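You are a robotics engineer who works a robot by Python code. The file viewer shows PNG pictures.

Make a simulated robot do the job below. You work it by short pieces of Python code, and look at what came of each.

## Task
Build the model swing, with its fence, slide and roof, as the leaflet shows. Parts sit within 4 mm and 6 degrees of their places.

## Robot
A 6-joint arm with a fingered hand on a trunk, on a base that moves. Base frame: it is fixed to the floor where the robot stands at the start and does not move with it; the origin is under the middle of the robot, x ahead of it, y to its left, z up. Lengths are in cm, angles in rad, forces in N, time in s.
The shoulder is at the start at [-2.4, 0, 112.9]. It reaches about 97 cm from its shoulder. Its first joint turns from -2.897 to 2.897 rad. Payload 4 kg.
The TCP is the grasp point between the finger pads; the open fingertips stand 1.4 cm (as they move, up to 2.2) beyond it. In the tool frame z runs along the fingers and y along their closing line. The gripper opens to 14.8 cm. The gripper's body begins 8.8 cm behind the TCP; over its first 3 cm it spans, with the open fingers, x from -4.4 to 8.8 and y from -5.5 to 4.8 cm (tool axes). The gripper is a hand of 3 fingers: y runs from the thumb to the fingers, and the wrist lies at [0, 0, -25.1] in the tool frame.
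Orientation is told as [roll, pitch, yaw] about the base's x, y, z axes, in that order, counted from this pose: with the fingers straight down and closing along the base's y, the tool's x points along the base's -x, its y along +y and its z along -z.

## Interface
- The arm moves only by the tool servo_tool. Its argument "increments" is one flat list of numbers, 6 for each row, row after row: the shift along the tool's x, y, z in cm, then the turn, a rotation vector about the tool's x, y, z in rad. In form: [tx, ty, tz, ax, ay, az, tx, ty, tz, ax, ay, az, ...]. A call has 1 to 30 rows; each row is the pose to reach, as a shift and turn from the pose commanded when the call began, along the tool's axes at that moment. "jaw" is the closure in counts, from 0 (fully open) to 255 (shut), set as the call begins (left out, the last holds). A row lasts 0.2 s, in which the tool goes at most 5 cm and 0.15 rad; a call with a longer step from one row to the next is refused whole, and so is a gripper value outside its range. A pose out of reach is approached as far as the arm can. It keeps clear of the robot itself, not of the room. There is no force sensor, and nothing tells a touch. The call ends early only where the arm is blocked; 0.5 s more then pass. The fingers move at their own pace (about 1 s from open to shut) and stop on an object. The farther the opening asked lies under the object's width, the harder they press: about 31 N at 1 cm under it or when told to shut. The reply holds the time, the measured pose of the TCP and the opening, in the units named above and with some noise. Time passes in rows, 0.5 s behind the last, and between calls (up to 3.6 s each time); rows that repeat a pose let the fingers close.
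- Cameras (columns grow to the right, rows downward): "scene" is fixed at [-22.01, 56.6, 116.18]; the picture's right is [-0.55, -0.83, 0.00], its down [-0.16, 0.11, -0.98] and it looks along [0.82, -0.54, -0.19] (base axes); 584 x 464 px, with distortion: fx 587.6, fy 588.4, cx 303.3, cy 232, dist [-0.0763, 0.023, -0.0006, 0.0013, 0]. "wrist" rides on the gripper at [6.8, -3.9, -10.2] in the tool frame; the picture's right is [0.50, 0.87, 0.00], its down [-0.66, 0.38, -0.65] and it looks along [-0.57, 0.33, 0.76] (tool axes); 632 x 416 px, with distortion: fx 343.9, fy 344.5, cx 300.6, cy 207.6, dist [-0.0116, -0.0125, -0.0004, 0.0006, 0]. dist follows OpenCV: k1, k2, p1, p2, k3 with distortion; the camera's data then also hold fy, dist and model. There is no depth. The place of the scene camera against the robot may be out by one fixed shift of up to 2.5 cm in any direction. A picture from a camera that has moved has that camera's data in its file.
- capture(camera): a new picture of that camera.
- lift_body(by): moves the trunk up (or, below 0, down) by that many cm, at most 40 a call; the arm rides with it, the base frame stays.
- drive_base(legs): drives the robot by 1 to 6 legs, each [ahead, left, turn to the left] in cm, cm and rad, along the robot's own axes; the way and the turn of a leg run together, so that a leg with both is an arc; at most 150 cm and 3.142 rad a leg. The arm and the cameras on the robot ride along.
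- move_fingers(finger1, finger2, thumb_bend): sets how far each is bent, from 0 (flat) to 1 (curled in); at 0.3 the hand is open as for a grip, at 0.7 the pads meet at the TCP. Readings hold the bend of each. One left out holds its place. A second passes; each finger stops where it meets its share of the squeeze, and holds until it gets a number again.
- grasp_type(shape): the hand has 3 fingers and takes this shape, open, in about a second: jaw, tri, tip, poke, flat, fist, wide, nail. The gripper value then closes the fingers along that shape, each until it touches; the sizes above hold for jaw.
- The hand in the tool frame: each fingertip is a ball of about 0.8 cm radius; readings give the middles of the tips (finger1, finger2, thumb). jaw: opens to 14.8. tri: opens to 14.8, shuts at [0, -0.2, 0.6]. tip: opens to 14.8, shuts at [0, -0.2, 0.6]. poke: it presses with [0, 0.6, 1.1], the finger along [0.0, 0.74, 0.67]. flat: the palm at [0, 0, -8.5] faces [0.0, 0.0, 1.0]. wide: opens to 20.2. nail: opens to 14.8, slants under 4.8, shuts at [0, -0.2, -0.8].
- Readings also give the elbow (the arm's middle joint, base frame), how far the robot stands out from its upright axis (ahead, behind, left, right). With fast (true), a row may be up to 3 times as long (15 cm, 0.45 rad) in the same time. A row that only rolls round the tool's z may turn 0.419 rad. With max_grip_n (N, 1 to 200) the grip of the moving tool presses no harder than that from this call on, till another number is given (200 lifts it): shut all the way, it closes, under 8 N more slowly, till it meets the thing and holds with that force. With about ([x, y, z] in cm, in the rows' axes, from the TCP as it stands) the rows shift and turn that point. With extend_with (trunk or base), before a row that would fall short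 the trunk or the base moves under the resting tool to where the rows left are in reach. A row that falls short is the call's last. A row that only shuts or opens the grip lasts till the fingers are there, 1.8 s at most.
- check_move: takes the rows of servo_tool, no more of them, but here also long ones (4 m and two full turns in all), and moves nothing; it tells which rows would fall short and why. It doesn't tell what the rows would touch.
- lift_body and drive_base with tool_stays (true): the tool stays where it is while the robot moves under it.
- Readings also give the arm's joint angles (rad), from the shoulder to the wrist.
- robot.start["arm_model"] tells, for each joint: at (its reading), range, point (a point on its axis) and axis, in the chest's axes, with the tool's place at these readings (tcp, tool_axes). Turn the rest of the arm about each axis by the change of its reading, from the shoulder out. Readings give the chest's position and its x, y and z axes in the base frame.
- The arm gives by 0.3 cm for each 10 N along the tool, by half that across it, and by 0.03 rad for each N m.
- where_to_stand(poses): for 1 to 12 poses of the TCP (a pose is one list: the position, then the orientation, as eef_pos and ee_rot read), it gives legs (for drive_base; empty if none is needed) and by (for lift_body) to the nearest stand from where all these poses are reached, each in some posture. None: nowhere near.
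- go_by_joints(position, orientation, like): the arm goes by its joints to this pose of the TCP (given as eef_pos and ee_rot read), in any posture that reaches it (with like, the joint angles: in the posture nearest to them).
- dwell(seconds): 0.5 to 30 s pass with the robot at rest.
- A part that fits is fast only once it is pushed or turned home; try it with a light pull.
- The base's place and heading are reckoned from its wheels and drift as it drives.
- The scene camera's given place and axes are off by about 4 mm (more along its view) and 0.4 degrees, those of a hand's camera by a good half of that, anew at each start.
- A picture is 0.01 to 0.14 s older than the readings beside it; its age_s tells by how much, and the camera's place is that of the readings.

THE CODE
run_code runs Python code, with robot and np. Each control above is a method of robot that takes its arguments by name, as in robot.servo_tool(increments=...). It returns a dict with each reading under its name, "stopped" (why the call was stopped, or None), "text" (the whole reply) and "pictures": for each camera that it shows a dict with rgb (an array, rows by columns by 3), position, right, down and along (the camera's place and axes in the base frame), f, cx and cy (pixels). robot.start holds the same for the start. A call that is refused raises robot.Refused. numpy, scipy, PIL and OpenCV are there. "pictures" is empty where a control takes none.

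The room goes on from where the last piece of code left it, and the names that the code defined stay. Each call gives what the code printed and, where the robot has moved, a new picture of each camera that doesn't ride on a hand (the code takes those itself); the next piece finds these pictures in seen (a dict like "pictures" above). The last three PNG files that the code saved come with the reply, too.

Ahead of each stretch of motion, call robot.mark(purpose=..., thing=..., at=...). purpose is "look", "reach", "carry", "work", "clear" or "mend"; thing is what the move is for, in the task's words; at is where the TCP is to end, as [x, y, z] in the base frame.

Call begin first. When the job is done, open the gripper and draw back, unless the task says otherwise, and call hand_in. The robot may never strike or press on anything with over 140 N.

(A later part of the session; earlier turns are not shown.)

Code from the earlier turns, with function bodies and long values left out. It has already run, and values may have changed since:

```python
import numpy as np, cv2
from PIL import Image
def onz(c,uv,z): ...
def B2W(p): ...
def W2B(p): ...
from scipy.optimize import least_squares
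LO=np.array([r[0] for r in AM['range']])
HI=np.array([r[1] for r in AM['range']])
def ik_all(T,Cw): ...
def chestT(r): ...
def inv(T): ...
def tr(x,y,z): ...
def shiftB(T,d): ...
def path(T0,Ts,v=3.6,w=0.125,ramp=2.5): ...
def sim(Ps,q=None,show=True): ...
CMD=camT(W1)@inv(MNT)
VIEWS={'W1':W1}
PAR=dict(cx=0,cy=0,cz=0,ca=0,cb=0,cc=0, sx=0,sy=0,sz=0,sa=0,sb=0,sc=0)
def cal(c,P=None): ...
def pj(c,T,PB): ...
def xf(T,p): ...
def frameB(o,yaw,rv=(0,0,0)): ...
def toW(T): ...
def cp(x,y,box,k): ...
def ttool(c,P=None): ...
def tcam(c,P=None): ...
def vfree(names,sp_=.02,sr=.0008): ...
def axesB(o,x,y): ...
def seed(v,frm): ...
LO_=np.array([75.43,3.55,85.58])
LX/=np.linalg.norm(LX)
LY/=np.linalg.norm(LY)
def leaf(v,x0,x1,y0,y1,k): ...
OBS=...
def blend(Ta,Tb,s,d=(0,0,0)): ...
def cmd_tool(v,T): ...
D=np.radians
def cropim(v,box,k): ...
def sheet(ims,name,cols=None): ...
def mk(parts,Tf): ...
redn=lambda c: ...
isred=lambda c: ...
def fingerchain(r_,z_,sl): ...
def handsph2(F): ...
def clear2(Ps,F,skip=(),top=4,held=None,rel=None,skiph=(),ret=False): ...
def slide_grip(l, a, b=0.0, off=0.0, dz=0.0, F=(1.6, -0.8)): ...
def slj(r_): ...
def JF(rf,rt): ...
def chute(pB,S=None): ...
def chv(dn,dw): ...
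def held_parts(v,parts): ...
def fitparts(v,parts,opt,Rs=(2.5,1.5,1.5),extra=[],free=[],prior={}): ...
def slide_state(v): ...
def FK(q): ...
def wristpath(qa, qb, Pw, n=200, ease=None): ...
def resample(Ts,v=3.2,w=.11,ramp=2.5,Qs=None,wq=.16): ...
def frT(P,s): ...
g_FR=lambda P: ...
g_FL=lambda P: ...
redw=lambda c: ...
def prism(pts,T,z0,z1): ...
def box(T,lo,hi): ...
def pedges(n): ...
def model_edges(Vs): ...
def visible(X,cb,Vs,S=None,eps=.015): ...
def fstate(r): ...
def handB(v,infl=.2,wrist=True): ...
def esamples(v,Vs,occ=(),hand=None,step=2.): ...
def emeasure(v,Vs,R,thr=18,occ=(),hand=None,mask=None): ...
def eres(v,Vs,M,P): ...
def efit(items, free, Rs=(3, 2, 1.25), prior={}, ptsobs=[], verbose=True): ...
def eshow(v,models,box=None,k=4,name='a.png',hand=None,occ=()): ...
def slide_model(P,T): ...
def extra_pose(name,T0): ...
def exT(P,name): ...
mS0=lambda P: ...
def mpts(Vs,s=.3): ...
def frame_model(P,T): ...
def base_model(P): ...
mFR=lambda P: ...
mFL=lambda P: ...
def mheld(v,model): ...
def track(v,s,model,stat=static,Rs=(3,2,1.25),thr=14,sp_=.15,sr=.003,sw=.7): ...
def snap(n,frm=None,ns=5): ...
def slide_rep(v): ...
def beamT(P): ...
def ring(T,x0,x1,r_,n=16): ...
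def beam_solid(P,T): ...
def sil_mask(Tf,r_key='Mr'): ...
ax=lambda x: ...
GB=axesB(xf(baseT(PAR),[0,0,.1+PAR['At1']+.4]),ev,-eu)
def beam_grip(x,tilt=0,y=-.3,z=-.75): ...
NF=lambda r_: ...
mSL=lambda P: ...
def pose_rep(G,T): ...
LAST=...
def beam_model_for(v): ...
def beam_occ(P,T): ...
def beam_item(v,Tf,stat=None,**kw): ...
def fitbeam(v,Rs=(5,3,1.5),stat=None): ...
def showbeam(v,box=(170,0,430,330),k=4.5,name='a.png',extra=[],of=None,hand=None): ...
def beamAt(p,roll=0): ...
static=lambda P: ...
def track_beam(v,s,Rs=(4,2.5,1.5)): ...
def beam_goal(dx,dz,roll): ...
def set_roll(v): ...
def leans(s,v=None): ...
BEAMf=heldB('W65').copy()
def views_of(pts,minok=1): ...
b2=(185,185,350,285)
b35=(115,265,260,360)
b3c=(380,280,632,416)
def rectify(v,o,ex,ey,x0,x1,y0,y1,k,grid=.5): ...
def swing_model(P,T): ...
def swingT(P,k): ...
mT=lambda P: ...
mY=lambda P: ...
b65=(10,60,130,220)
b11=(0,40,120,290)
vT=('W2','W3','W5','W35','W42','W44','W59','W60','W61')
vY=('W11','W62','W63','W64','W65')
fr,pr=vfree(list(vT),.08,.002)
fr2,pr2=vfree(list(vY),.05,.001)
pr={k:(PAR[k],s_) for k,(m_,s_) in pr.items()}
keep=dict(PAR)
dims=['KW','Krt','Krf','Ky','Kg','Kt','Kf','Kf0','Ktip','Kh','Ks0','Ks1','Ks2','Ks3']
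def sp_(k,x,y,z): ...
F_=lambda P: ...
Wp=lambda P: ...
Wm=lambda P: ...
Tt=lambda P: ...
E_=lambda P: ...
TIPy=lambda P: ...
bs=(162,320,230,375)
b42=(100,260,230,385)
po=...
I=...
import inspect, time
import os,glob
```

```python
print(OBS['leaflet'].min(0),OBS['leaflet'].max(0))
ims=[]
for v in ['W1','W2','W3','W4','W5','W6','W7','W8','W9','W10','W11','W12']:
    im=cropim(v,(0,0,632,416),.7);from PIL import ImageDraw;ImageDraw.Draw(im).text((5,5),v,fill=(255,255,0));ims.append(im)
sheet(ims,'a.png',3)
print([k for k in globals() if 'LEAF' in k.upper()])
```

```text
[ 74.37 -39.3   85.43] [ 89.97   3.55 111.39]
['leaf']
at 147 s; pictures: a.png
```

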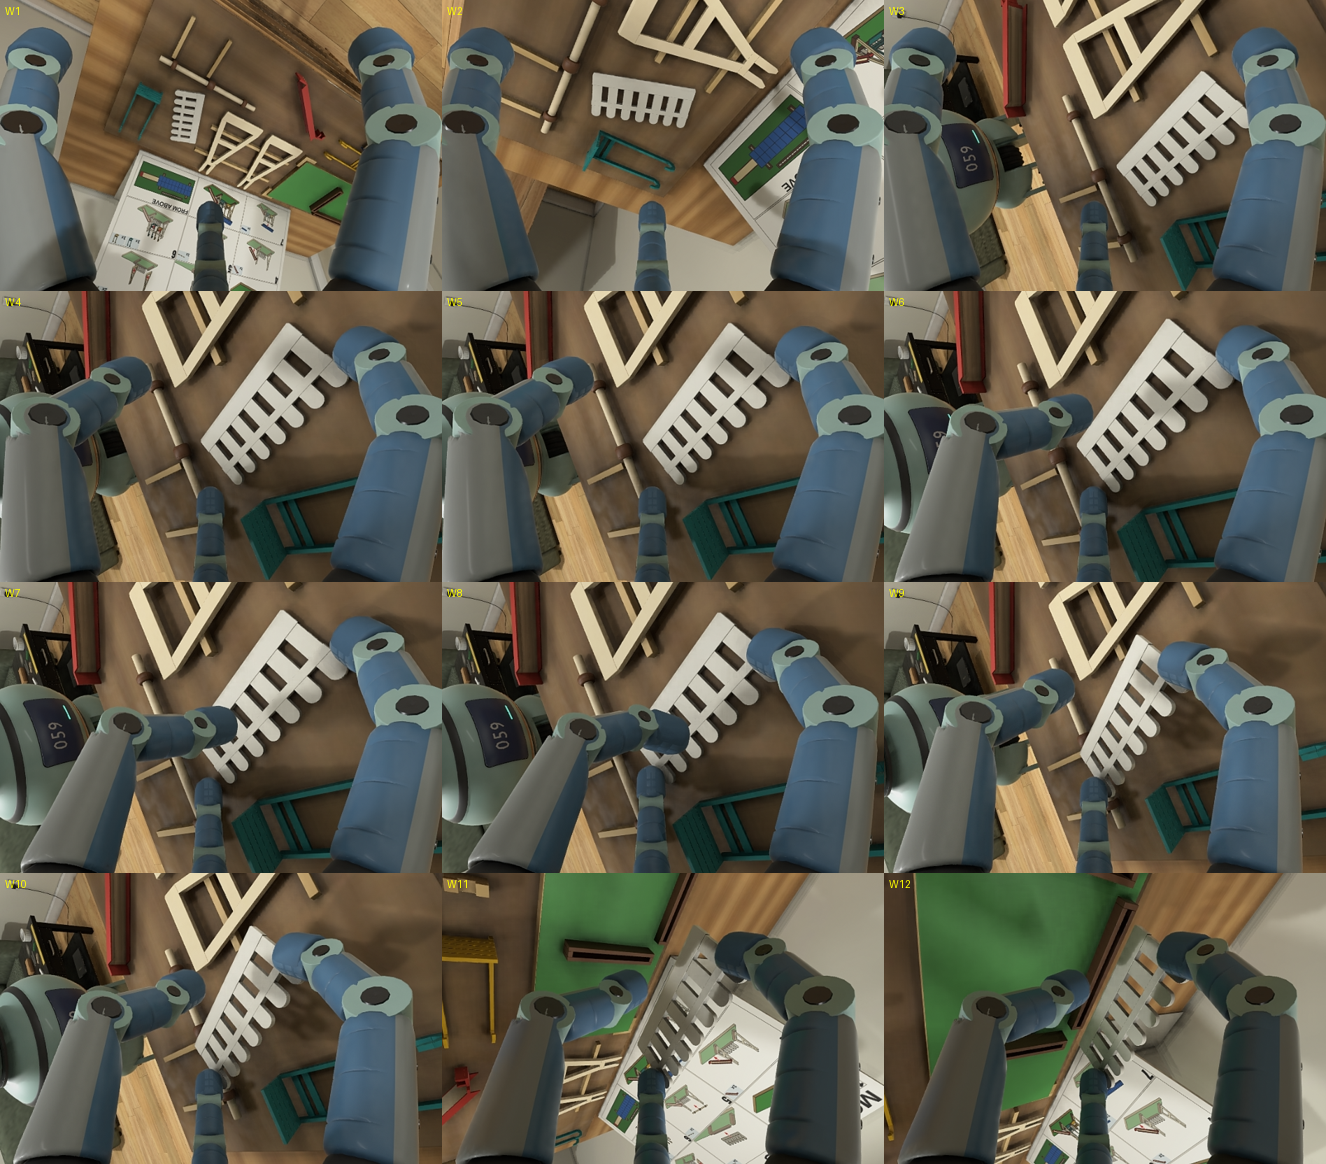

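```python
print(type(leaf)); 
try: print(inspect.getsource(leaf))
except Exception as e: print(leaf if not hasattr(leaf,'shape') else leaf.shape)
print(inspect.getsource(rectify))
L=OBS['leaflet'];c0=L.mean(0);U,S_,Vt=np.linalg.svd(L-c0,full_matrices=False);print(c0,Vt,S_)
```

```text
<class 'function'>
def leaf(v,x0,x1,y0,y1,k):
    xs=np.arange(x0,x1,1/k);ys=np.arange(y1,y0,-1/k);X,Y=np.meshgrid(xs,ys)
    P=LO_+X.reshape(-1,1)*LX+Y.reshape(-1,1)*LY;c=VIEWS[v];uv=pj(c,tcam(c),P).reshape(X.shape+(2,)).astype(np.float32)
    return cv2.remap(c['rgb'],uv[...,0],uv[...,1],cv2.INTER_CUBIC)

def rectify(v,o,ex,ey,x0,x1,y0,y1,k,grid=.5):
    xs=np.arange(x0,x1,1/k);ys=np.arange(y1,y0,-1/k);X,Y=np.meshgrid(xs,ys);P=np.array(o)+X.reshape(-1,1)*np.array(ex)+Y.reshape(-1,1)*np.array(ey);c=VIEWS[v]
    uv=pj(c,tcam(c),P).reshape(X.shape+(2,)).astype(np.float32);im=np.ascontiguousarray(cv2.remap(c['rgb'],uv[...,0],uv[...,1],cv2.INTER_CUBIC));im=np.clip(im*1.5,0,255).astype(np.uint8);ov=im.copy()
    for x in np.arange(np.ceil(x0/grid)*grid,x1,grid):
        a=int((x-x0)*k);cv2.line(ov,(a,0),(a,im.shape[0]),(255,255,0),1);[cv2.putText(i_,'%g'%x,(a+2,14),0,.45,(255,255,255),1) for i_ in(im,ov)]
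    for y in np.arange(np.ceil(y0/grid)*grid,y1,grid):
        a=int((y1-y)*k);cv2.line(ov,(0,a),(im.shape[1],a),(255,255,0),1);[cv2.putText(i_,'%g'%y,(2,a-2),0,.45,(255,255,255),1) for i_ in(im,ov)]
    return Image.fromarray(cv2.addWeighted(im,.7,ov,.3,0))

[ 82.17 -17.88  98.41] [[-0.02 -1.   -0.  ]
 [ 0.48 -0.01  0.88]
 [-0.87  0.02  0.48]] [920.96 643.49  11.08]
at 147 s; pictures: none, as the robot has not moved
```

```python
print(LO_,LX,LY)
ims=[]
for v in ['W13','W25','W34','W41','W47','W55','W58','W61','W65']:
    im=Image.fromarray(leaf(v,-2,45,-1,31,9.5));ImageDraw.Draw(im).text((5,5),v,fill=(255,0,0));ims.append(im)
sheet(ims,'a.png',3)
```

```text
[75.43  3.55 85.58] [-0.02 -1.    0.  ] [ 0.48 -0.01  0.88]
at 147 s; pictures: a.png
```

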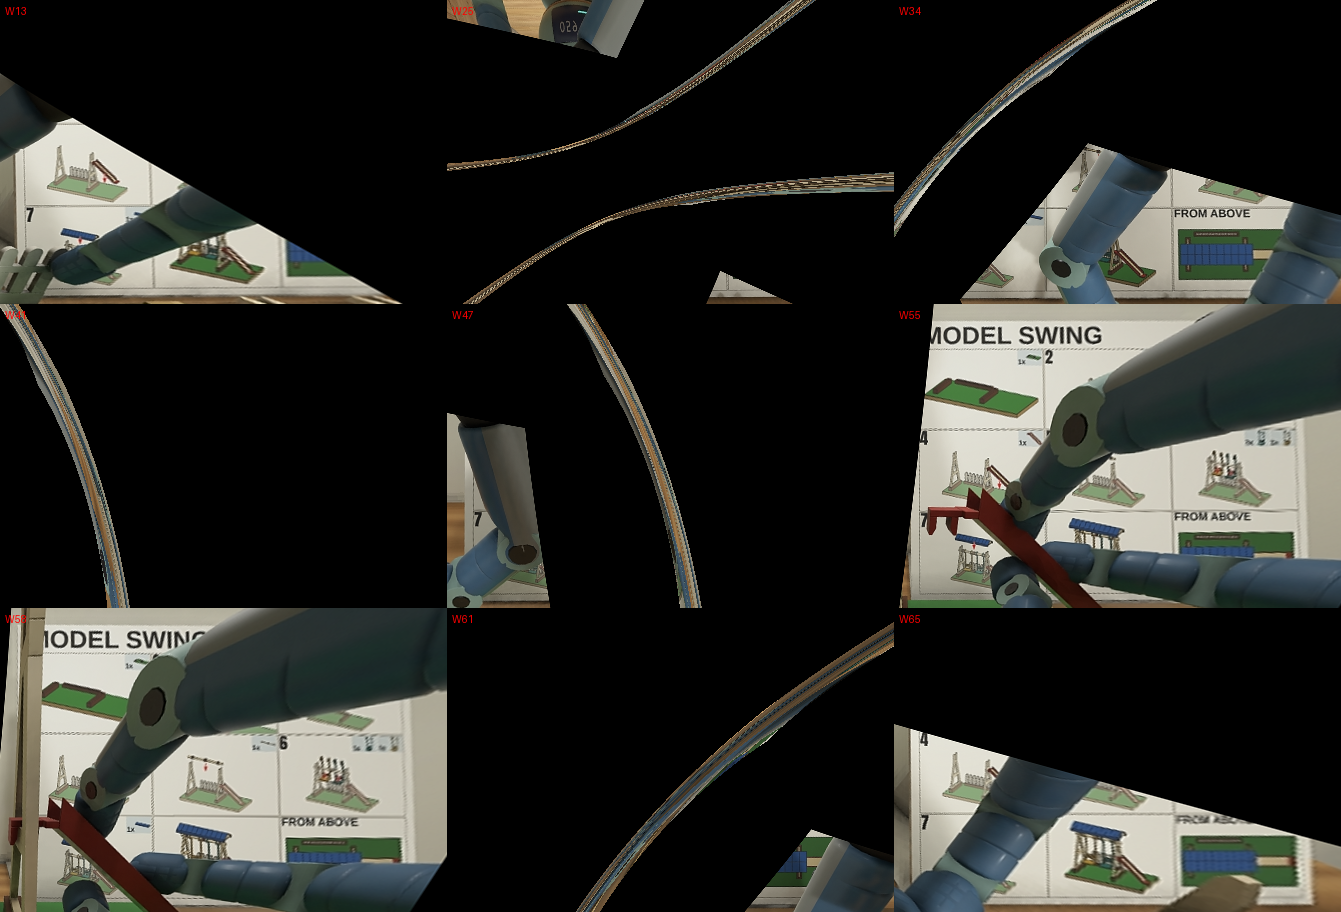

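```python
ims=[]
for v,b in [('W65',(15,28,0,9)),('W58',(28,41,9,18)),('W55',(1,14,0,9)),('W34',(27,42,0,9))]:
    im=Image.fromarray(leaf(v,*b,48));ImageDraw.Draw(im).text((5,5),v,fill=(255,0,0));ims.append(im)
sheet(ims,'a.png',2)
pts=[LO_+x*LX+y*LY for x,y in[(21,5),(34,13.5),(7,5)]]
views_of(pts)
```

```text
W1 [0 1 1] [55. 47. 59.] [[311, 293], [216, 326], [380, 318]]
W2 [1 0 0] [21. 22. 14.] [[627, 72], [564, 310], [676, -42]]
W11 [0 0 1] [42. 48. 34.] [[293, 292], [310, 382], [341, 210]]
W12 [1 0 0] [40. 46. 32.] [[268, 372], [289, 455], [314, 304]]
W13 [1 0 0] [39. 45. 31.] [[267, 388], [289, 470], [314, 322]]
W17 [1 0 1] [34. 37. 27.] [[325, 313], [302, 440], [427, 221]]
W21 [0 1 1] [32. 36. 24.] [[456, 186], [421, 328], [600, 53]]
W22 [1 0 0] [17. 19.  9.] [[438, 317], [349, 563], [772, 71]]
W30 [1 0 0] [15. 17.  7.] [[437, 371], [318, 631], [818, 132]]
W31 [1 0 0] [13. 15.  5.] [[440, 416], [309, 678], [744, 176]]
W32 [1 0 0] [13. 15.  5.] [[438, 412], [309, 674], [760, 172]]
W33 [1 0 0] [16. 17.  8.] [[441, 351], [326, 606], [811, 115]]
W34 [1 0 0] [24. 26. 16.] [[460, 257], [391, 445], [684, 91]]
W35 [1 0 0] [24. 26. 16.] [[459, 256], [390, 443], [680, 92]]
W55 [0 1 1] [33. 41. 25.] [[320, 264], [398, 327], [302, 121]]
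W56 [0 1 1] [34. 42. 27.] [[313, 280], [388, 338], [297, 147]]
W57 [0 1 0] [34. 42. 26.] [[325, 285], [397, 344], [313, 151]]
W58 [0 1 1] [34. 42. 26.] [[325, 285], [397, 344], [314, 151]]
W62 [1 0 0] [46. 49. 37.] [[245, 323], [229, 417], [300, 267]]
W63 [1 0 0] [44. 48. 36.] [[240, 339], [220, 435], [297, 286]]
W64 [1 0 0] [43. 46. 35.] [[242, 350], [220, 448], [302, 295]]
W65 [1 0 0] [43. 46. 35.] [[243, 353], [223, 451], [302, 299]]
at 147 s; pictures: a.png
```

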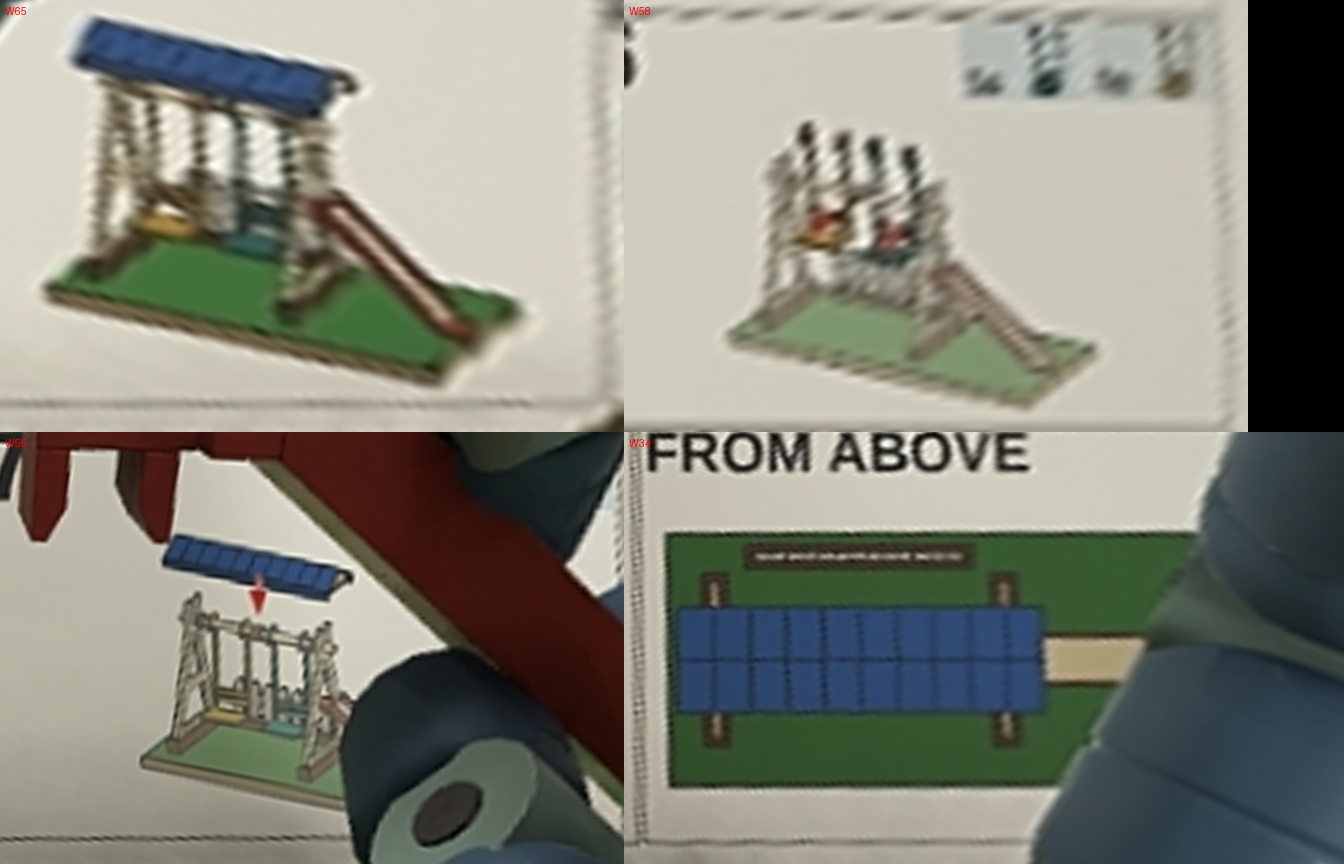

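```python
np.set_printoptions(precision=2,suppress=True,linewidth=160)
Cw=chestT(LAST)
OBS['beam']=mpts(beam_solid(PAR,BEAMf));OBS['frameR']=mpts(mFR(PAR));OBS['frameL']=mpts(mFL(PAR));OBS['slide']=mpts(mSL(PAR))
print(BEAMf,GB,LO,HI)
FG=2.86
def gripS(fg=FG,zs=0.): return axesB([fg,.14,zs],[0,0,-1.],[0,-1.,0])   # tool in swing frame
bu=np.cross(BEAMf[:3,0] if abs(BEAMf[1,0])>.9 else BEAMf[:3,1] if abs(BEAMf[1,1])>.9 else BEAMf[:3,2],[0,0,1.]);print(bu)
def hungT(s,th,f=.99,y=9.85,Bm=None):
    Bm=BEAMf if Bm is None else Bm
    ax=Bm[:3,np.abs(Bm[1,:3]).argmax()].copy();ax*=np.sign(ax[1]);fr=np.cross([0,0,1.],ax);fr/=np.linalg.norm(fr);up=np.cross(ax,fr)
    c,s_=np.cos(D(th)),np.sin(D(th));T=axesB(Bm[:3,3]+s*ax,fr*c+up*s_,up*c-fr*s_)
    return T@tr(-f,-y,0)
for nm,T in [('pickY',swingT(PAR,'Y')),('pickT',swingT(PAR,'T'))]+[('hang%+d %d'%(s,th),hungT(3.35*s,th)) for s in(1,-1) for th in(45,25,10)]:
    Tt=T@gripS();print(nm,Tt[:3,3],'z',Tt[:3,2],'x',Tt[:3,0])
    for q in ik_all(toW(Tt),Cw):print('    ',q)
```

```text
[[  0.02  -1.    -0.    65.69]
 [  1.     0.02  -0.01  12.65]
 [  0.01  -0.     1.   100.52]
 [  0.     0.     0.     1.  ]] [[  0.02  -1.     0.    65.76]
 [  1.     0.02  -0.    12.66]
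 [  0.     0.     1.   100.47]
 [  0.     0.     0.     1.  ]] [-2.86 -1.47  0.    0.03 -2.86 -2.01 -3.  ] [2.86 2.06 0.   2.57 2.86 2.01 3.  ]
[ 1.   -0.02  0.  ]
pickY [54.04  4.99 88.86] z [ 0.  0. -1.] x [-1.    0.05  0.  ]
     [-0.44  0.59  0.    1.78 -0.09  0.66 -1.02]
pickT [ 59.41 -40.96  88.86] z [ 0.  0. -1.] x [-0.02 -1.    0.  ]
     [0.44 0.71 0.   1.53 0.08 0.79 2.67]
hang+1 45 [57.57 16.18 94.99] z [ 0.71 -0.01 -0.71] x [-0.02 -1.   -0.01]
     [-0.8   0.55  0.    1.97 -1.73  0.62 -0.8 ]
     [-0.8   0.55  0.    1.97  1.41 -0.62  2.35]
hang+1 25 [59.96 16.14 92.53] z [ 0.91 -0.01 -0.42] x [-0.02 -1.   -0.01]
     [-0.83  0.76  0.    2.   -2.16  1.02 -0.33]
     [-0.83  0.76  0.    2.    0.98 -1.02  2.81]
hang+1 10 [62.23 16.11 91.3 ] z [ 0.98 -0.02 -0.17] x [-0.02 -1.   -0.01]
     [-0.81  0.95  0.    1.91 -2.29  1.33 -0.21]
     [-0.81  0.95  0.    1.91  0.85 -1.33  2.94]
hang-1 45 [57.44  9.48 94.96] z [ 0.71 -0.01 -0.71] x [-0.02 -1.   -0.01]
     [-0.69  0.47  0.    2.14 -1.96  0.58 -0.63]
     [-0.69  0.47  0.    2.14  1.18 -0.58  2.51]
hang-1 25 [59.83  9.45 92.49] z [ 0.91 -0.01 -0.42] x [-0.02 -1.   -0.01]
     [-0.72  0.7   0.    2.16 -2.33  1.06 -0.21]
     [-0.72  0.7   0.    2.16  0.81 -1.06  2.94]
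hang-1 10 [62.1   9.41 91.26] z [ 0.98 -0.02 -0.17] x [-0.02 -1.   -0.01]
     [-0.7   0.91  0.    2.07 -2.42  1.4  -0.1 ]
at 147 s; pictures: none, as the robot has not moved
```

```python
print('roof obs',OBS['roof'].min(0),OBS['roof'].max(0),'plate',OBS['plate'].min(0),OBS['plate'].max(0),'sockR',OBS['sockR'].min(0),OBS['sockR'].max(0))
OBS['yellow']=mpts(mY(PAR),.2);OBS['teal']=mpts(mT(PAR),.2)
TY=toW(swingT(PAR,'Y')@gripS())
T1=shiftB(CMD,[0,0,1.6]);T2=shiftB(CMD,[-1.0,0,3.3])
Tpre=shiftB(TY,[-0.5,0,8.5])
T3=blend(CMD,Tpre,.3);T3[:3,3]=B2W(np.array([60.,14,103.]))
Ps=path(CMD,[T1,T2,T3,Tpre],v=3.0,w=.125,ramp=3)
sim(Ps);Eoff=inv(cmd_tool('W65',np.eye(4)))
act=lambda T,v='W65':ttool(VIEWS[v])@inv(VIEWS[v]['cmd'])@T
clear2([act(T) for T in Ps],NF(2.2),top=6)
print('open at pre');clear2([Tpre],JF(8.2,8.2))
print('grip');clear2([TY],JF(3,3),top=5)
SW=mpts(swing_model(PAR,np.eye(4)),.15)
for s in (1,-1):
  for th,f,y in [(28,2.6,11.6),(15,2.6,8.4),(10,.95,8.4),(12,.99,9.85),(10,.99,9.85),(8,.99,9.85)]:
    print(s,th,f,y,clear2([toW(hungT(3.35*s,th,f,y)@gripS())],JF(1.2,1.),held=SW,rel=inv(gripS()),skip=('yellow',),skiph=('yellow',),ret=True,top=5))
```

```text
roof obs [44.5 -2.  86. ] [50.5 19.  89. ] plate [58.92 -7.56 87.09] [72.58 22.72 87.19] sockR [61.23  4.31 87.19] [70.16  5.81 88.59]
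n 17 maxerr 0.00 maxstep [0.01 0.06 0.11 0.01 0.05 0.13] end [-0.46  0.43  1.77 -0.08  0.83 -1.02] min|q6| 0.83 margin 0.68
   hand-shelf (0.13, 2, [0.0, 0.0, -25.1])
   hand-beam (0.31, 0, [-1.9, 1.1, -0.8])
   hand-frameL (0.47, 0, [3.5, 2.0, -1.5])
   hand-frameR (3.9, 12, [-5.4, 3.1, -4.7])
   hand-slide (7.48, 16, [-4.1, 2.4, -1.7])
   hand-yellow (7.91, 16, [1.9, 1.1, -0.8])
open at pre
   hand-frameR (3.35, 0, [-7.1, 4.1, 0.6])
   hand-beam (3.79, 0, [-6.6, 3.8, -2.7])
   hand-slide (4.65, 0, [-7.1, 4.1, 0.6])
   hand-roof (6.91, 0, [7.1, 4.1, 0.6])
grip
   hand-roof (-0.21, 0, [3.1, 1.8, -0.6])
   hand-yellow (0.64, 0, [2.6, 1.5, 0.6])
   hand-board (1.45, 0, [-2.6, 1.5, 0.6])
   hand-plate (1.89, 0, [-2.6, 1.5, 0.6])
   hand-frameR (2.74, 0, [-5.2, 3.0, -4.6])
1 28 2.6 11.6 [('part-beam', (0.92, 0)), ('part-sockL', (1.5, 0)), ('hand-plate', (1.69, 0, [1.0, 0.6, 0.6])), ('hand-roof', (1.72, 0, [0.0, 3.3, -10.0])), ('part-frameL', (1.87, 0))]
1 15 2.6 8.4 [('part-beam', (0.73, 0)), ('hand-frameL', (0.85, 0, [-2.3, 1.3, -1.6])), ('part-frameL', (1.87, 0)), ('hand-roof', (2.07, 0, [0.0, 3.2, -12.0])), ('hand-sockL', (2.13, 0, [-3.1, 1.8, -2.6]))]
1 10 0.95 8.4 [('part-beam', (0.1, 0)), ('hand-roof', (1.07, 0, [0.0, 3.2, -12.0])), ('hand-frameL', (1.31, 0, [-2.0, 1.2, -1.1])), ('part-frameL', (1.87, 0)), ('hand-sockL', (2.32, 0, [-2.7, 1.6, -2.1]))]
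1 12 0.99 9.85 [('hand-roof', (-0.01, 0, [0.0, 3.3, -10.0])), ('part-beam', (0.08, 0)), ('hand-frameL', (1.45, 0, [-2.0, 1.2, -1.1])), ('hand-sockL', (1.57, 0, [-2.0, 1.2, -1.1])), ('part-frameL', (1.87, 0))]
1 10 0.99 9.85 [('hand-roof', (-0.35, 0, [0.0, 3.2, -12.0])), ('part-beam', (0.08, 0)), ('hand-frameL', (1.22, 0, [-2.0, 1.2, -1.1])), ('hand-sockL', (1.25, 0, [-2.3, 1.3, -1.6])), ('hand-plate', (1.59, 0, [3.5, 2.0, -3.1]))]
1 8 0.99 9.85 [('hand-roof', (-0.9, 0, [0.0, 3.2, -12.0])), ('part-beam', (0.08, 0)), ('hand-sockL', (0.92, 0, [-2.7, 1.6, -2.1])), ('hand-frameL', (1.0, 0, [-2.3, 1.3, -1.6])), ('hand-plate', (1.23, 0, [3.9, 2.2, -3.6]))]
-1 28 2.6 11.6 [('part-beam', (0.92, 0)), ('part-slide', (1.49, 0)), ('hand-plate', (1.66, 0, [1.0, 0.6, 0.6])), ('hand-roof', (1.69, 0, [0.0, 3.3, -10.0])), ('part-sockR', (1.7, 0))]
-1 15 2.6 8.4 [('part-beam', (0.73, 0)), ('hand-frameR', (0.82, 0, [2.3, 1.3, -1.6])), ('part-slide', (1.49, 0)), ('part-frameR', (1.67, 0)), ('hand-roof', (2.02, 0, [0.0, 3.2, -12.0]))]
-1 10 0.95 8.4 [('part-beam', (0.1, 0)), ('hand-roof', (1.0, 0, [0.0, 3.3, -10.0])), ('hand-frameR', (1.28, 0, [2.0, 1.2, -1.1])), ('part-slide', (1.49, 0)), ('part-frameR', (1.65, 0))]
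-1 12 0.99 9.85 [('hand-roof', (-0.11, 0, [0.0, 3.3, -10.0])), ('part-beam', (0.08, 0)), ('hand-frameR', (1.43, 0, [2.0, 1.2, -1.1])), ('part-slide', (1.49, 0)), ('hand-sockR', (1.6, 0, [2.3, 1.3, -1.6]))]
-1 10 0.99 9.85 [('hand-roof', (-0.39, 0, [0.0, 3.2, -12.0])), ('part-beam', (0.08, 0)), ('hand-frameR', (1.22, 0, [2.0, 1.2, -1.1])), ('hand-sockR', (1.29, 0, [2.7, 1.6, -2.1])), ('part-slide', (1.49, 0))]
-1 8 0.99 9.85 [('hand-roof', (-0.94, 0, [0.0, 3.2, -12.0])), ('part-beam', (0.08, 0)), ('hand-sockR', (0.92, 0, [2.7, 1.6, -2.1])), ('hand-frameR', (0.98, 0, [2.3, 1.3, -1.6])), ('hand-plate', (1.18, 0, [3.9, 2.2, -3.6]))]
at 147 s; pictures: none, as the robot has not moved
```

```python
views_of([(44.8,-1.5,87),(50.2,-1.5,87),(47.5,-1.5,88.8),(44.8,18.5,87),(50.2,18.5,87),(47.5,18.5,88.8)],minok=2)
sheet([cropim('S65',(110,325,270,440),8)],'a.png')
```

```text
at 147 s; pictures: a.png
```

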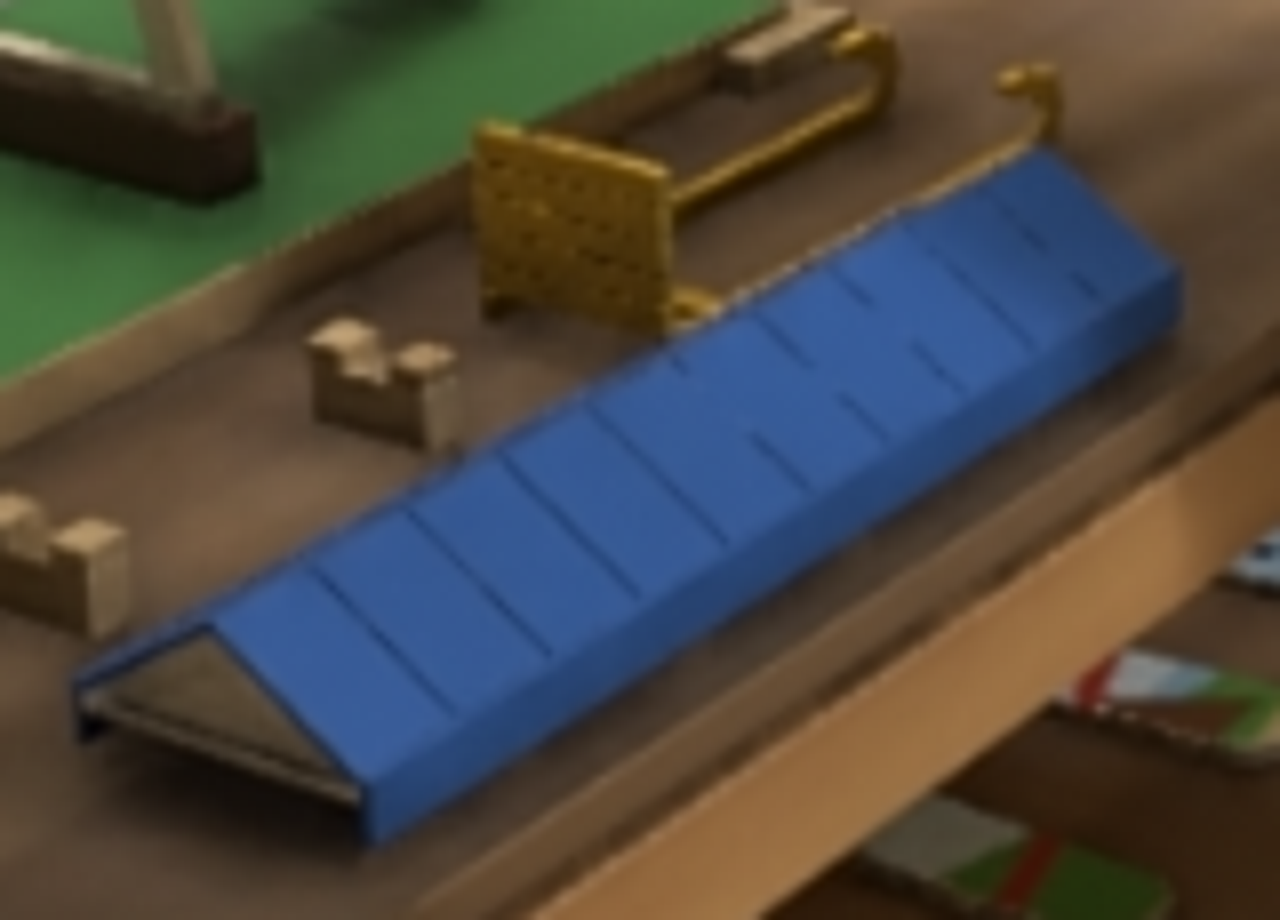

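```python
bx=(110,325,270,440)
def c8(x,y): return (bx[0]+(x+.5)/8-.5,bx[1]+(y+.5)/8-.5)
c=cal(VIEWS['S65'])
for nm,p in dict(nearL=(372,845),farL=(78,741),nearR=(1181,322)).items(): print(nm,W2B(onz(c,c8(*p),86.0)))
def roof_model(P,T):
    L,W,e,h,t,s=[P[k] for k in('OL','OW','Oe','Oh','Ot','Os')];L/=2;W/=2
    A=T@np.array([[0,0,1,0],[1,0,0,0],[0,1,0,0],[0,0,0,1.]])
    return [prism([(-W,e-.15),(W,e-.15),(W,e),(0,h),(-W,e)],A,-L,L),prism([(-W,0),(-W+t,0),(-W+t,e),(-W,e)],A,-L,L),prism([(W-t,0),(W,0),(W,e),(W-t,e)],A,-L,L)]
roofT=lambda P:frameB([P['Ou'],P['Ov'],P['Oz']],P['Oy'])
PAR.update(OL=19.,OW=5.4,Oe=1.2,Oh=3.2,Ot=.2,Os=.7,Ou=47.5,Ov=9.,Oz=86.,Oy=np.pi/2)
obs={(1,1,0):(372,845),(1,-1,0):(78,741),(-1,1,0):(1181,322),(1,1,1):(370,785),(1,-1,1):(76,677),(-1,1,1):(1181,265),(1,0,2):(215,621),(-1,0,2):(1045,146)}
def rp(P,k): return xf(roofT(P),np.array([[k[0]*P['OL']/2,k[1]*P['OW']/2,[0,P['Oe'],P['Oh']][k[2]]]]))[0]
fr=['OL','OW','Oe','Oh','Ou','Ov','Oy']
def f(x):
    P=dict(PAR);P.update(zip(fr,x));return np.concatenate([pj(VIEWS['S65'],tcam(VIEWS['S65']),np.array([rp(P,k)]))[0]-c8(*uv) for k,uv in obs.items()])
sol=least_squares(f,[PAR[k] for k in fr]);PAR.update(zip(fr,map(float,sol.x)));print(dict(zip(fr,sol.x.round(3))),np.abs(sol.fun).max())
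mR=lambda P:roof_model(P,roofT(P))
views_of([rp(PAR,k) for k in[(1,-1,1),(-1,-1,1),(1,0,2),(-1,0,2),(1,1,1),(-1,1,1)]],minok=1)
sheet([eshow('S65',[mR],bx,5,None),eshow('W65',[mR],(0,0,120,170),4,None),eshow('W62',[mR],(0,0,120,200),4,None)],'a.png')
```

```text
nearL [46.35 18.49 86.  ]
farL [51.76 18.39 86.  ]
nearR [45.85 -0.5  86.  ]
{'OL': np.float64(19.072), 'OW': np.float64(5.423), 'Oe': np.float64(0.939), 'Oh': np.float64(2.521), 'Ou': np.float64(48.795), 'Ov': np.float64(8.901), 'Oy': np.float64(1.547)} 0.5711396081592568
W1 [0 1 0 1 0 0] [54. 48. 51. 45. 51. 45.] [[586, 259], [511, 213], [609, 257], [534, 208], [620, 239], [546, 187]]
W45 [0 0 0 0 0 1] [23. 11. 21.  9. 21.  9.] [[478, -68], [250, -312], [526, -104], [300, -162], [540, -151], [299, 314]]
W47 [0 0 0 1 0 0] [22. 10. 20.  8. 20.  7.] [[496, -72], [268, -298], [548, -108], [305, 117], [563, -156], [236, 1237]]
W48 [0 0 0 1 0 0] [22. 10. 20.  7. 19.  7.] [[506, -64], [281, -302], [560, -99], [307, 126], [575, -147], [198, 1346]]
W62 [0 1 0 0 0 0] [17. 28. 15. 26. 15. 26.] [[81, -141], [42, 131], [14, -171], [-7, 126], [-15, -188], [-33, 101]]
W63 [0 1 0 0 0 0] [17. 28. 15. 25. 15. 26.] [[78, -135], [35, 140], [9, -167], [-15, 135], [-18, -185], [-40, 108]]
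W64 [0 1 0 0 0 0] [16. 27. 14. 25. 14. 25.] [[80, -144], [34, 142], [9, -177], [-18, 137], [-17, -193], [-43, 109]]
W65 [0 1 0 0 0 0] [16. 27. 14. 25. 14. 25.] [[71, -134], [31, 150], [-1, -166], [-21, 146], [-27, -183], [-47, 118]]
at 147 s; pictures: a.png
```

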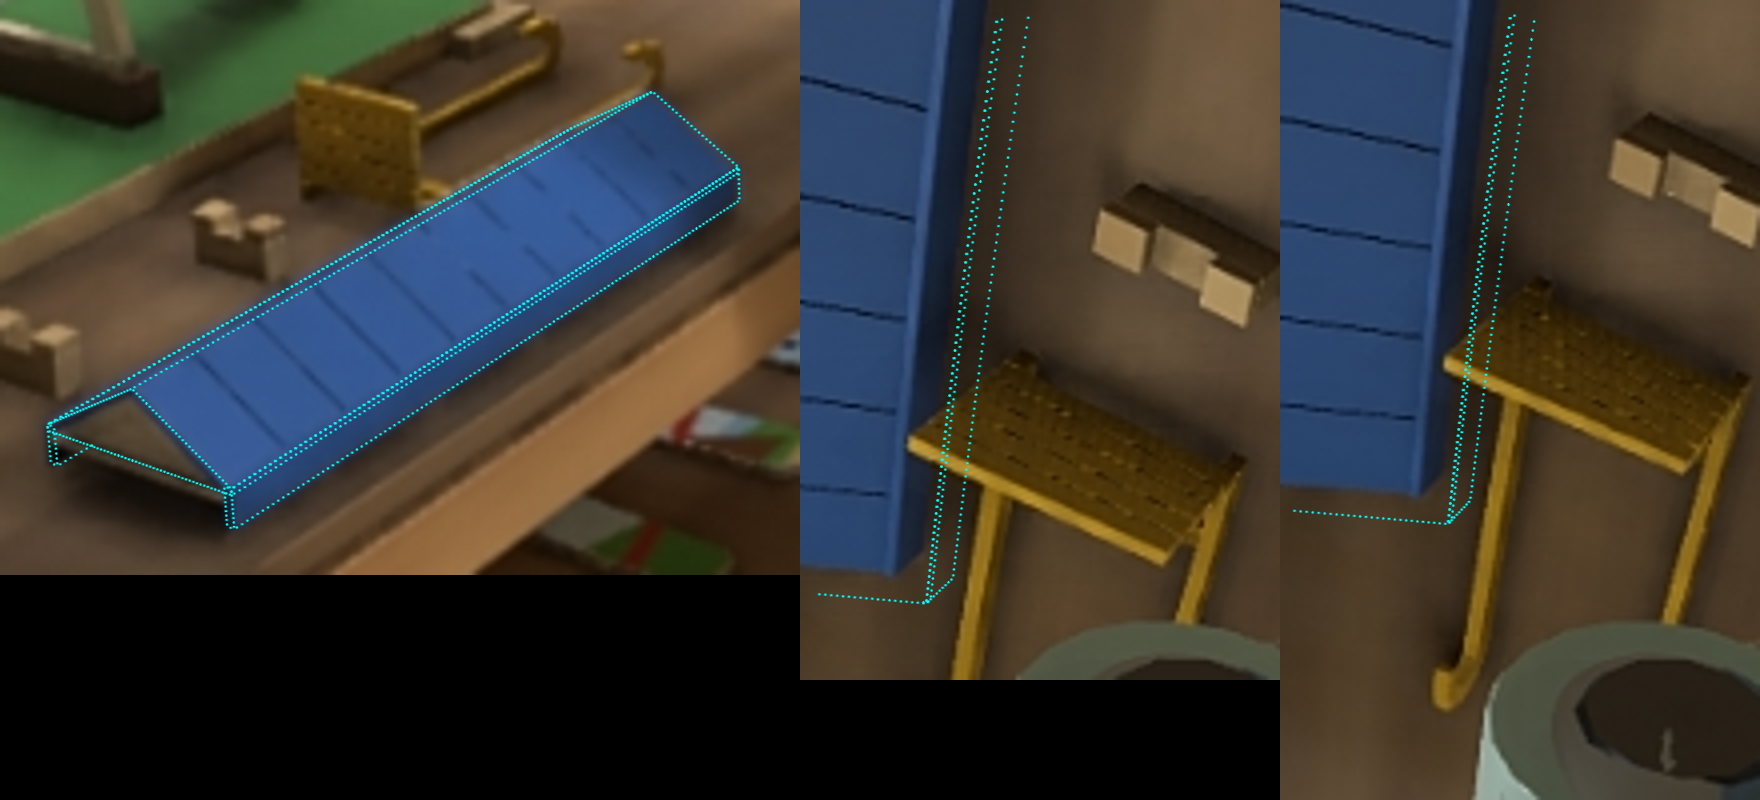

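```python
def c4(x,y): return ((x+.5)/4-.5,(y+.5)/4-.5)
wobs=[('W65',(-1,-1,1),c4(893-800,574)),('W65',(-1,-1,0),c4(920-800,548)),('W62',(-1,-1,1),c4(1418-1280,495)),('W62',(-1,-1,0),c4(1442-1280,472))]
fr=['OL','OW','Oe','Oh','Ou','Ov','Oy','Oz']
def f(x):
    P=dict(PAR);P.update(zip(fr,x));return np.concatenate([pj(VIEWS['S65'],tcam(VIEWS['S65']),np.array([rp(P,k)]))[0]-c8(*uv) for k,uv in obs.items()]+[pj(VIEWS[v],tcam(VIEWS[v]),np.array([rp(P,k)]))[0]-uv for v,k,uv in wobs])
sol=least_squares(f,[PAR[k] for k in fr]);PAR.update(zip(fr,map(float,sol.x)));print(dict(zip(fr,sol.x.round(3).tolist())),sol.fun)
efit([(v,mR,dict(thr=12,occ=mY)) for v in('S65','W65','W62','W63')],fr,Rs=(1.5,1.25));print({k:round(PAR[k],3) for k in fr})
sheet([eshow('S65',[mR],bx,5,None),eshow('W65',[mR,mY],(0,0,120,170),4,None),eshow('W62',[mR,mY],(0,0,120,200),4,None)],'a.png')
sheet([cropim(v,(0,0,632,416),1.) for v in ('W45','W47','W48','W49')],'b.png',2)
```

```text
{'OL': 18.784, 'OW': 5.411, 'Oe': 0.931, 'Oh': 2.514, 'Ou': 48.352, 'Ov': 9.479, 'Oy': 1.547, 'Oz': 86.332} [ 0.46  0.26  0.25 -0.02 -0.02  0.11  0.11 -0.32 -0.2   0.19 -0.19  0.58 -0.57 -0.06 -0.55  0.14 -0.07  0.07  0.17  0.29 -0.18  0.11 -0.37  0.07]
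[('S65', 657, 0.26), ('W65', 282, 0.2), ('W62', 266, 0.08), ('W63', 275, 0.1)]
{'OL': 18.816, 'OW': 5.354, 'Oe': 0.986, 'Oh': 2.685, 'Ou': 48.381, 'Ov': 9.538, 'Oy': 1.549, 'Oz': 86.29}
at 147 s; pictures: a.png, b.png
```

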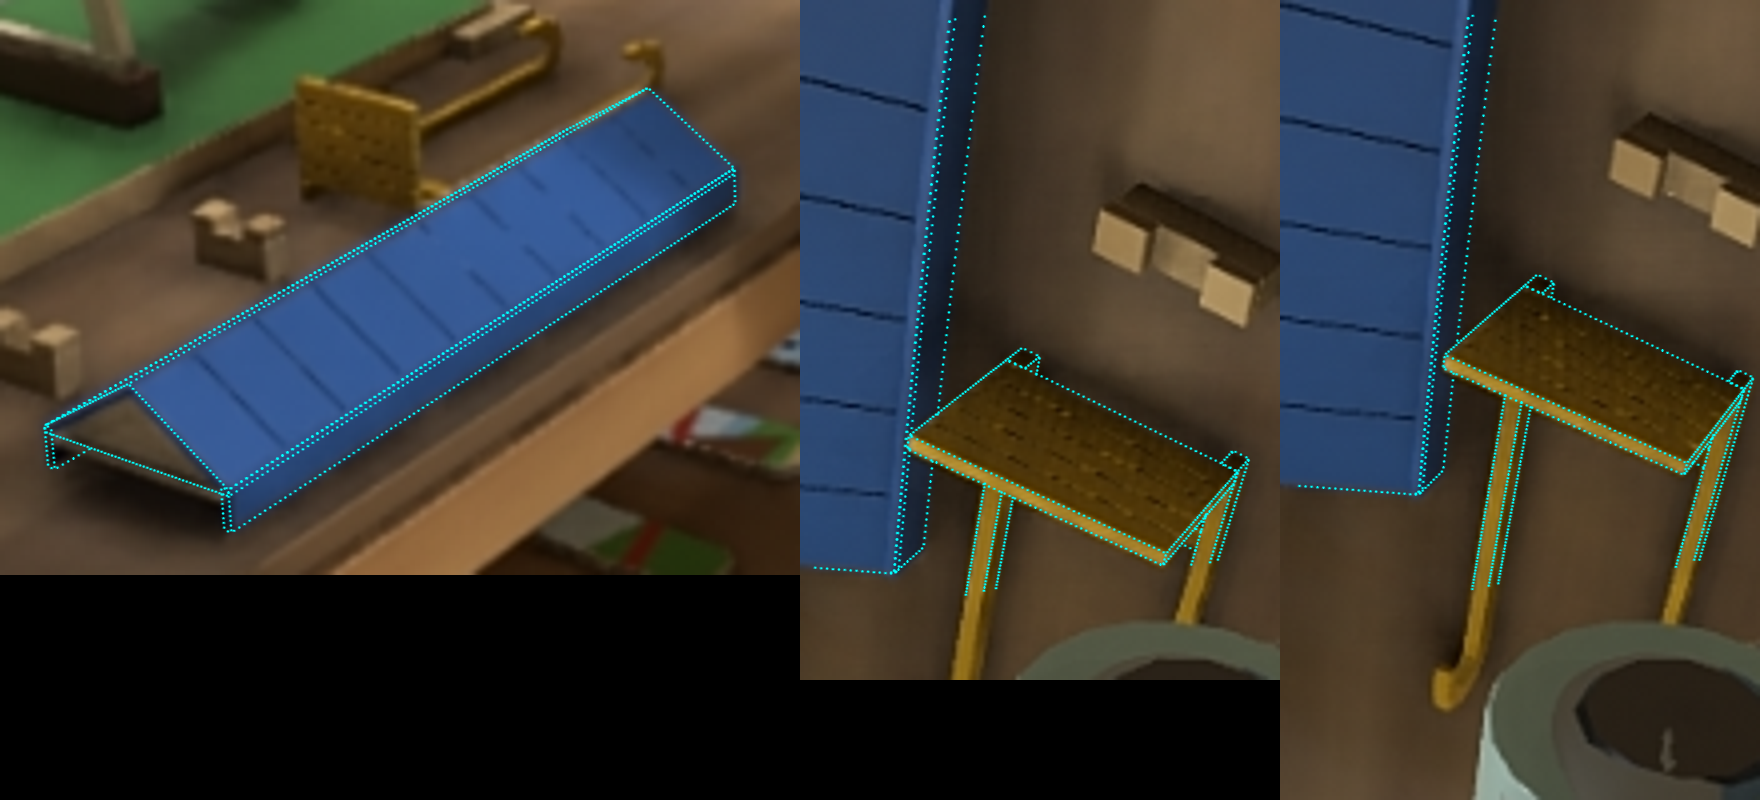

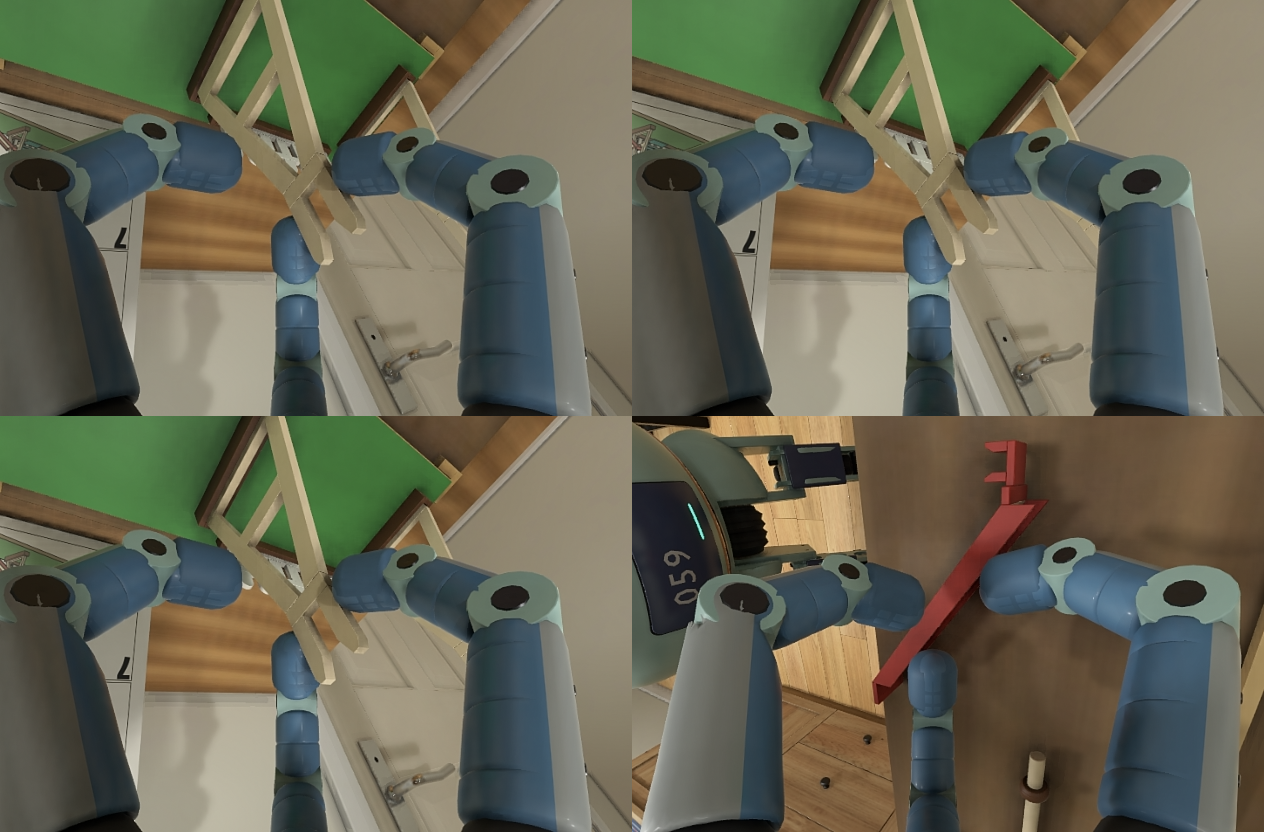

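```python
OBS['roof']=mpts(mR(PAR),.25)
T1=shiftB(CMD,[0,-.3,1.5]);T2=shiftB(CMD,[-1.4,-1.6,2.6])
Tpre=shiftB(TY,[0,0.3,7.5])
T3=blend(CMD,Tpre,.35);T3[:3,3]=B2W(np.array([59.5,10.5,102.]))
Ps=path(CMD,[T1,T2,T3,Tpre],v=2.6,w=.125,ramp=3.5)
sim(Ps)
Pd=path(CMD,[T1,T2,T3,Tpre],v=.3,w=.03,ramp=1)
clear2([act(T) for T in Pd],NF(2.2),top=5)
for T in Ps[:6]:print(W2B(T[:3,3]),clear2([act(T)],NF(2.2),top=3,ret=True))
print('open at pre');clear2([Tpre],JF(8.2,8.2))
for r_ in(3,2.6,2.3):print('grip',r_,clear2([TY],JF(r_,r_),top=4,ret=True))
for s in (1,-1):
  for th,f,y in [(28,2.6,11.6),(14,2.6,8.4),(14,.99,9.85),(13,.99,9.85)]:
    print(s,th,f,y,clear2([toW(hungT(3.35*s,th,f,y)@gripS())],JF(1.2,1.),held=SW,rel=inv(gripS()),skip=('yellow',),skiph=('yellow',),ret=True,top=4))
print(handsph2(JF(1,1))[45:])
```

```text
n 18 maxerr 0.00 maxstep [0.01 0.07 0.13 0.01 0.06 0.12] end [-0.46  0.46  1.75 -0.08  0.82 -1.02] min|q6| 0.82 margin 0.70
   hand-beam (0.26, 0, [-1.9, 1.1, -0.8])
   hand-frameL (0.5, 0, [3.5, 2.0, -1.5])
   hand-shelf (0.78, 11, [0.0, 0.0, -25.1])
   hand-frameR (1.94, 36, [-4.4, 2.5, -2.3])
   hand-slide (6.75, 65, [-4.1, 2.4, -1.7])
[ 66.6   15.47 100.19] [('hand-beam', (0.3, 0, [-1.9, 1.1, -0.8])), ('hand-frameL', (0.52, 0, [3.5, 2.0, -1.5])), ('hand-shelf', (2.7, 0, [0.0, 0.0, -25.1]))]
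[ 66.58  15.26 101.2 ] [('hand-frameL', (0.61, 0, [3.5, 2.0, -1.5])), ('hand-beam', (0.73, 0, [-1.9, 1.1, -0.8])), ('hand-shelf', (1.71, 0, [0.0, 0.0, -25.1]))]
[ 65.68  14.35 102.28] [('hand-shelf', (0.82, 0, [0.0, 0.0, -25.1])), ('hand-frameL', (0.85, 0, [4.1, 2.4, -1.7])), ('hand-beam', (1.15, 0, [-1.9, 1.1, -0.8]))]
[ 64.16  13.2  102.44] [('hand-shelf', (1.24, 0, [0.0, 0.0, -25.1])), ('hand-beam', (1.3, 0, [-1.9, 1.1, -0.8])), ('hand-frameL', (1.67, 0, [4.1, 2.4, -1.7]))]
[ 62.78  12.38 102.37] [('hand-beam', (1.88, 0, [-1.9, 1.1, -0.8])), ('hand-shelf', (2.02, 0, [0.0, 0.0, -25.1])), ('hand-frameL', (2.19, 0, [4.4, 2.5, -2.3]))]
[ 61.47  11.7  102.27] [('hand-frameR', (2.15, 0, [-4.1, 2.4, -1.7])), ('hand-beam', (2.21, 0, [-3.5, 2.0, -1.5])), ('hand-shelf', (2.93, 0, [0.0, 0.0, -25.1]))]
open at pre
   hand-frameR (3.17, 0, [-7.1, 4.1, 0.6])
   hand-beam (3.47, 0, [-6.5, 3.8, -3.4])
   hand-slide (4.09, 0, [-7.1, 4.1, 0.6])
   hand-roof (6.05, 0, [7.1, 4.1, 0.6])
grip 3 [('hand-roof', (0.26, 0, [2.6, 1.5, 0.6])), ('hand-yellow', (0.64, 0, [2.6, 1.5, 0.6])), ('hand-board', (1.45, 0, [-2.6, 1.5, 0.6])), ('hand-plate', (1.89, 0, [-2.6, 1.5, 0.6]))]
grip 2.6 [('hand-yellow', (0.34, 0, [2.3, 1.3, 0.6])), ('hand-roof', (0.46, 0, [2.3, 1.3, 0.6])), ('hand-board', (1.45, 0, [-2.3, 1.3, 0.6])), ('hand-plate', (2.19, 0, [-2.5, 1.5, 0.0]))]
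grip 2.3 [('hand-yellow', (0.16, 0, [-2.0, 1.1, 0.6])), ('hand-roof', (0.64, 0, [2.0, 1.1, 0.6])), ('hand-board', (1.44, 0, [2.0, 1.1, 0.6])), ('hand-plate', (2.41, 0, [-2.3, 1.3, 0.0]))]
1 28 2.6 11.6 [('part-beam', (0.92, 0)), ('part-sockL', (1.5, 0)), ('hand-plate', (1.69, 0, [1.0, 0.6, 0.6])), ('part-frameL', (1.87, 0))]
1 14 2.6 8.4 [('part-beam', (0.74, 0)), ('hand-frameL', (0.76, 0, [-2.7, 1.6, -2.1])), ('part-frameL', (1.87, 0)), ('hand-sockL', (1.99, 0, [-3.1, 1.8, -2.6]))]
1 14 0.99 9.85 [('part-beam', (0.08, 0)), ('hand-roof', (0.88, 0, [0.0, 3.2, -12.0])), ('hand-frameL', (1.66, 0, [-1.7, 1.0, -0.5])), ('hand-sockL', (1.84, 0, [-2.0, 1.2, -1.1]))]
1 13 0.99 9.85 [('part-beam', (0.08, 0)), ('hand-roof', (0.65, 0, [0.0, 3.2, -12.0])), ('hand-frameL', (1.56, 0, [-1.7, 1.0, -0.5])), ('hand-sockL', (1.7, 0, [-2.0, 1.2, -1.1]))]
-1 28 2.6 11.6 [('part-beam', (0.92, 0)), ('part-slide', (1.49, 0)), ('hand-plate', (1.66, 0, [1.0, 0.6, 0.6])), ('part-sockR', (1.7, 0))]
-1 14 2.6 8.4 [('hand-frameR', (0.71, 0, [2.7, 1.6, -2.1])), ('part-beam', (0.74, 0)), ('part-slide', (1.49, 0)), ('part-frameR', (1.67, 0))]
-1 14 0.99 9.85 [('part-beam', (0.08, 0)), ('hand-roof', (0.85, 0, [0.0, 3.2, -12.0])), ('part-slide', (1.49, 0)), ('hand-frameR', (1.64, 0, [1.7, 1.0, -0.5]))]
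-1 13 0.99 9.85 [('part-beam', (0.08, 0)), ('hand-roof', (0.63, 0, [0.0, 3.2, -12.0])), ('part-slide', (1.49, 0)), ('hand-frameR', (1.55, 0, [2.0, 1.2, -1.1]))]
[[  3.3    0.   -10.     1.6 ]
 [  2.86   1.65 -10.     1.6 ]
 [  1.65   2.86 -10.     1.6 ]
 [  0.     3.3  -10.     1.6 ]
 [ -1.65   2.86 -10.     1.6 ]
 [ -2.86   1.65 -10.     1.6 ]
 [ -3.3    0.   -10.     1.6 ]
 [ -2.86  -1.65 -10.     1.6 ]
 [ -1.65  -2.86 -10.     1.6 ]
 [ -0.    -3.3  -10.     1.6 ]
 [  1.65  -2.86 -10.     1.6 ]
 [  2.86  -1.65 -10.     1.6 ]
 [  3.2    0.   -12.     1.6 ]
 [  2.77   1.6  -12.     1.6 ]
 [  1.6    2.77 -12.     1.6 ]
 [  0.     3.2  -12.     1.6 ]
 [ -1.6    2.77 -12.     1.6 ]
 [ -2.77   1.6  -12.     1.6 ]
 [ -3.2    0.   -12.     1.6 ]
 [ -2.77  -1.6  -12.     1.6 ]
 [ -1.6   -2.77 -12.     1.6 ]
 [ -0.    -3.2  -12.     1.6 ]
 [  1.6   -2.77 -12.     1.6 ]
 [  2.77  -1.6  -12.     1.6 ]
 [  2.6    0.   -14.     1.6 ]
 [  2.25   1.3  -14.     1.6 ]
 [  1.3    2.25 -14.     1.6 ]
 [  0.     2.6  -14.     1.6 ]
 [ -1.3    2.25 -14.     1.6 ]
 [ -2.25   1.3  -14.     1.6 ]
 [ -2.6    0.   -14.     1.6 ]
 [ -2.25  -1.3  -14.     1.6 ]
 [ -1.3   -2.25 -14.     1.6 ]
 [ -0.    -2.6  -14.     1.6 ]
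 [  1.3   -2.25 -14.     1.6 ]
 [  2.25  -1.3  -14.     1.6 ]
 [  0.     0.   -16.     3.5 ]
 [  0.     0.   -18.5    3.5 ]
 [  0.     0.   -21.     4.6 ]
 [  0.     0.   -25.1    6.  ]
 [  7.7   -4.45 -11.2    2.3 ]
 [  5.5   -3.2  -11.     1.  ]]
at 147 s; pictures: none, as the robot has not moved
```

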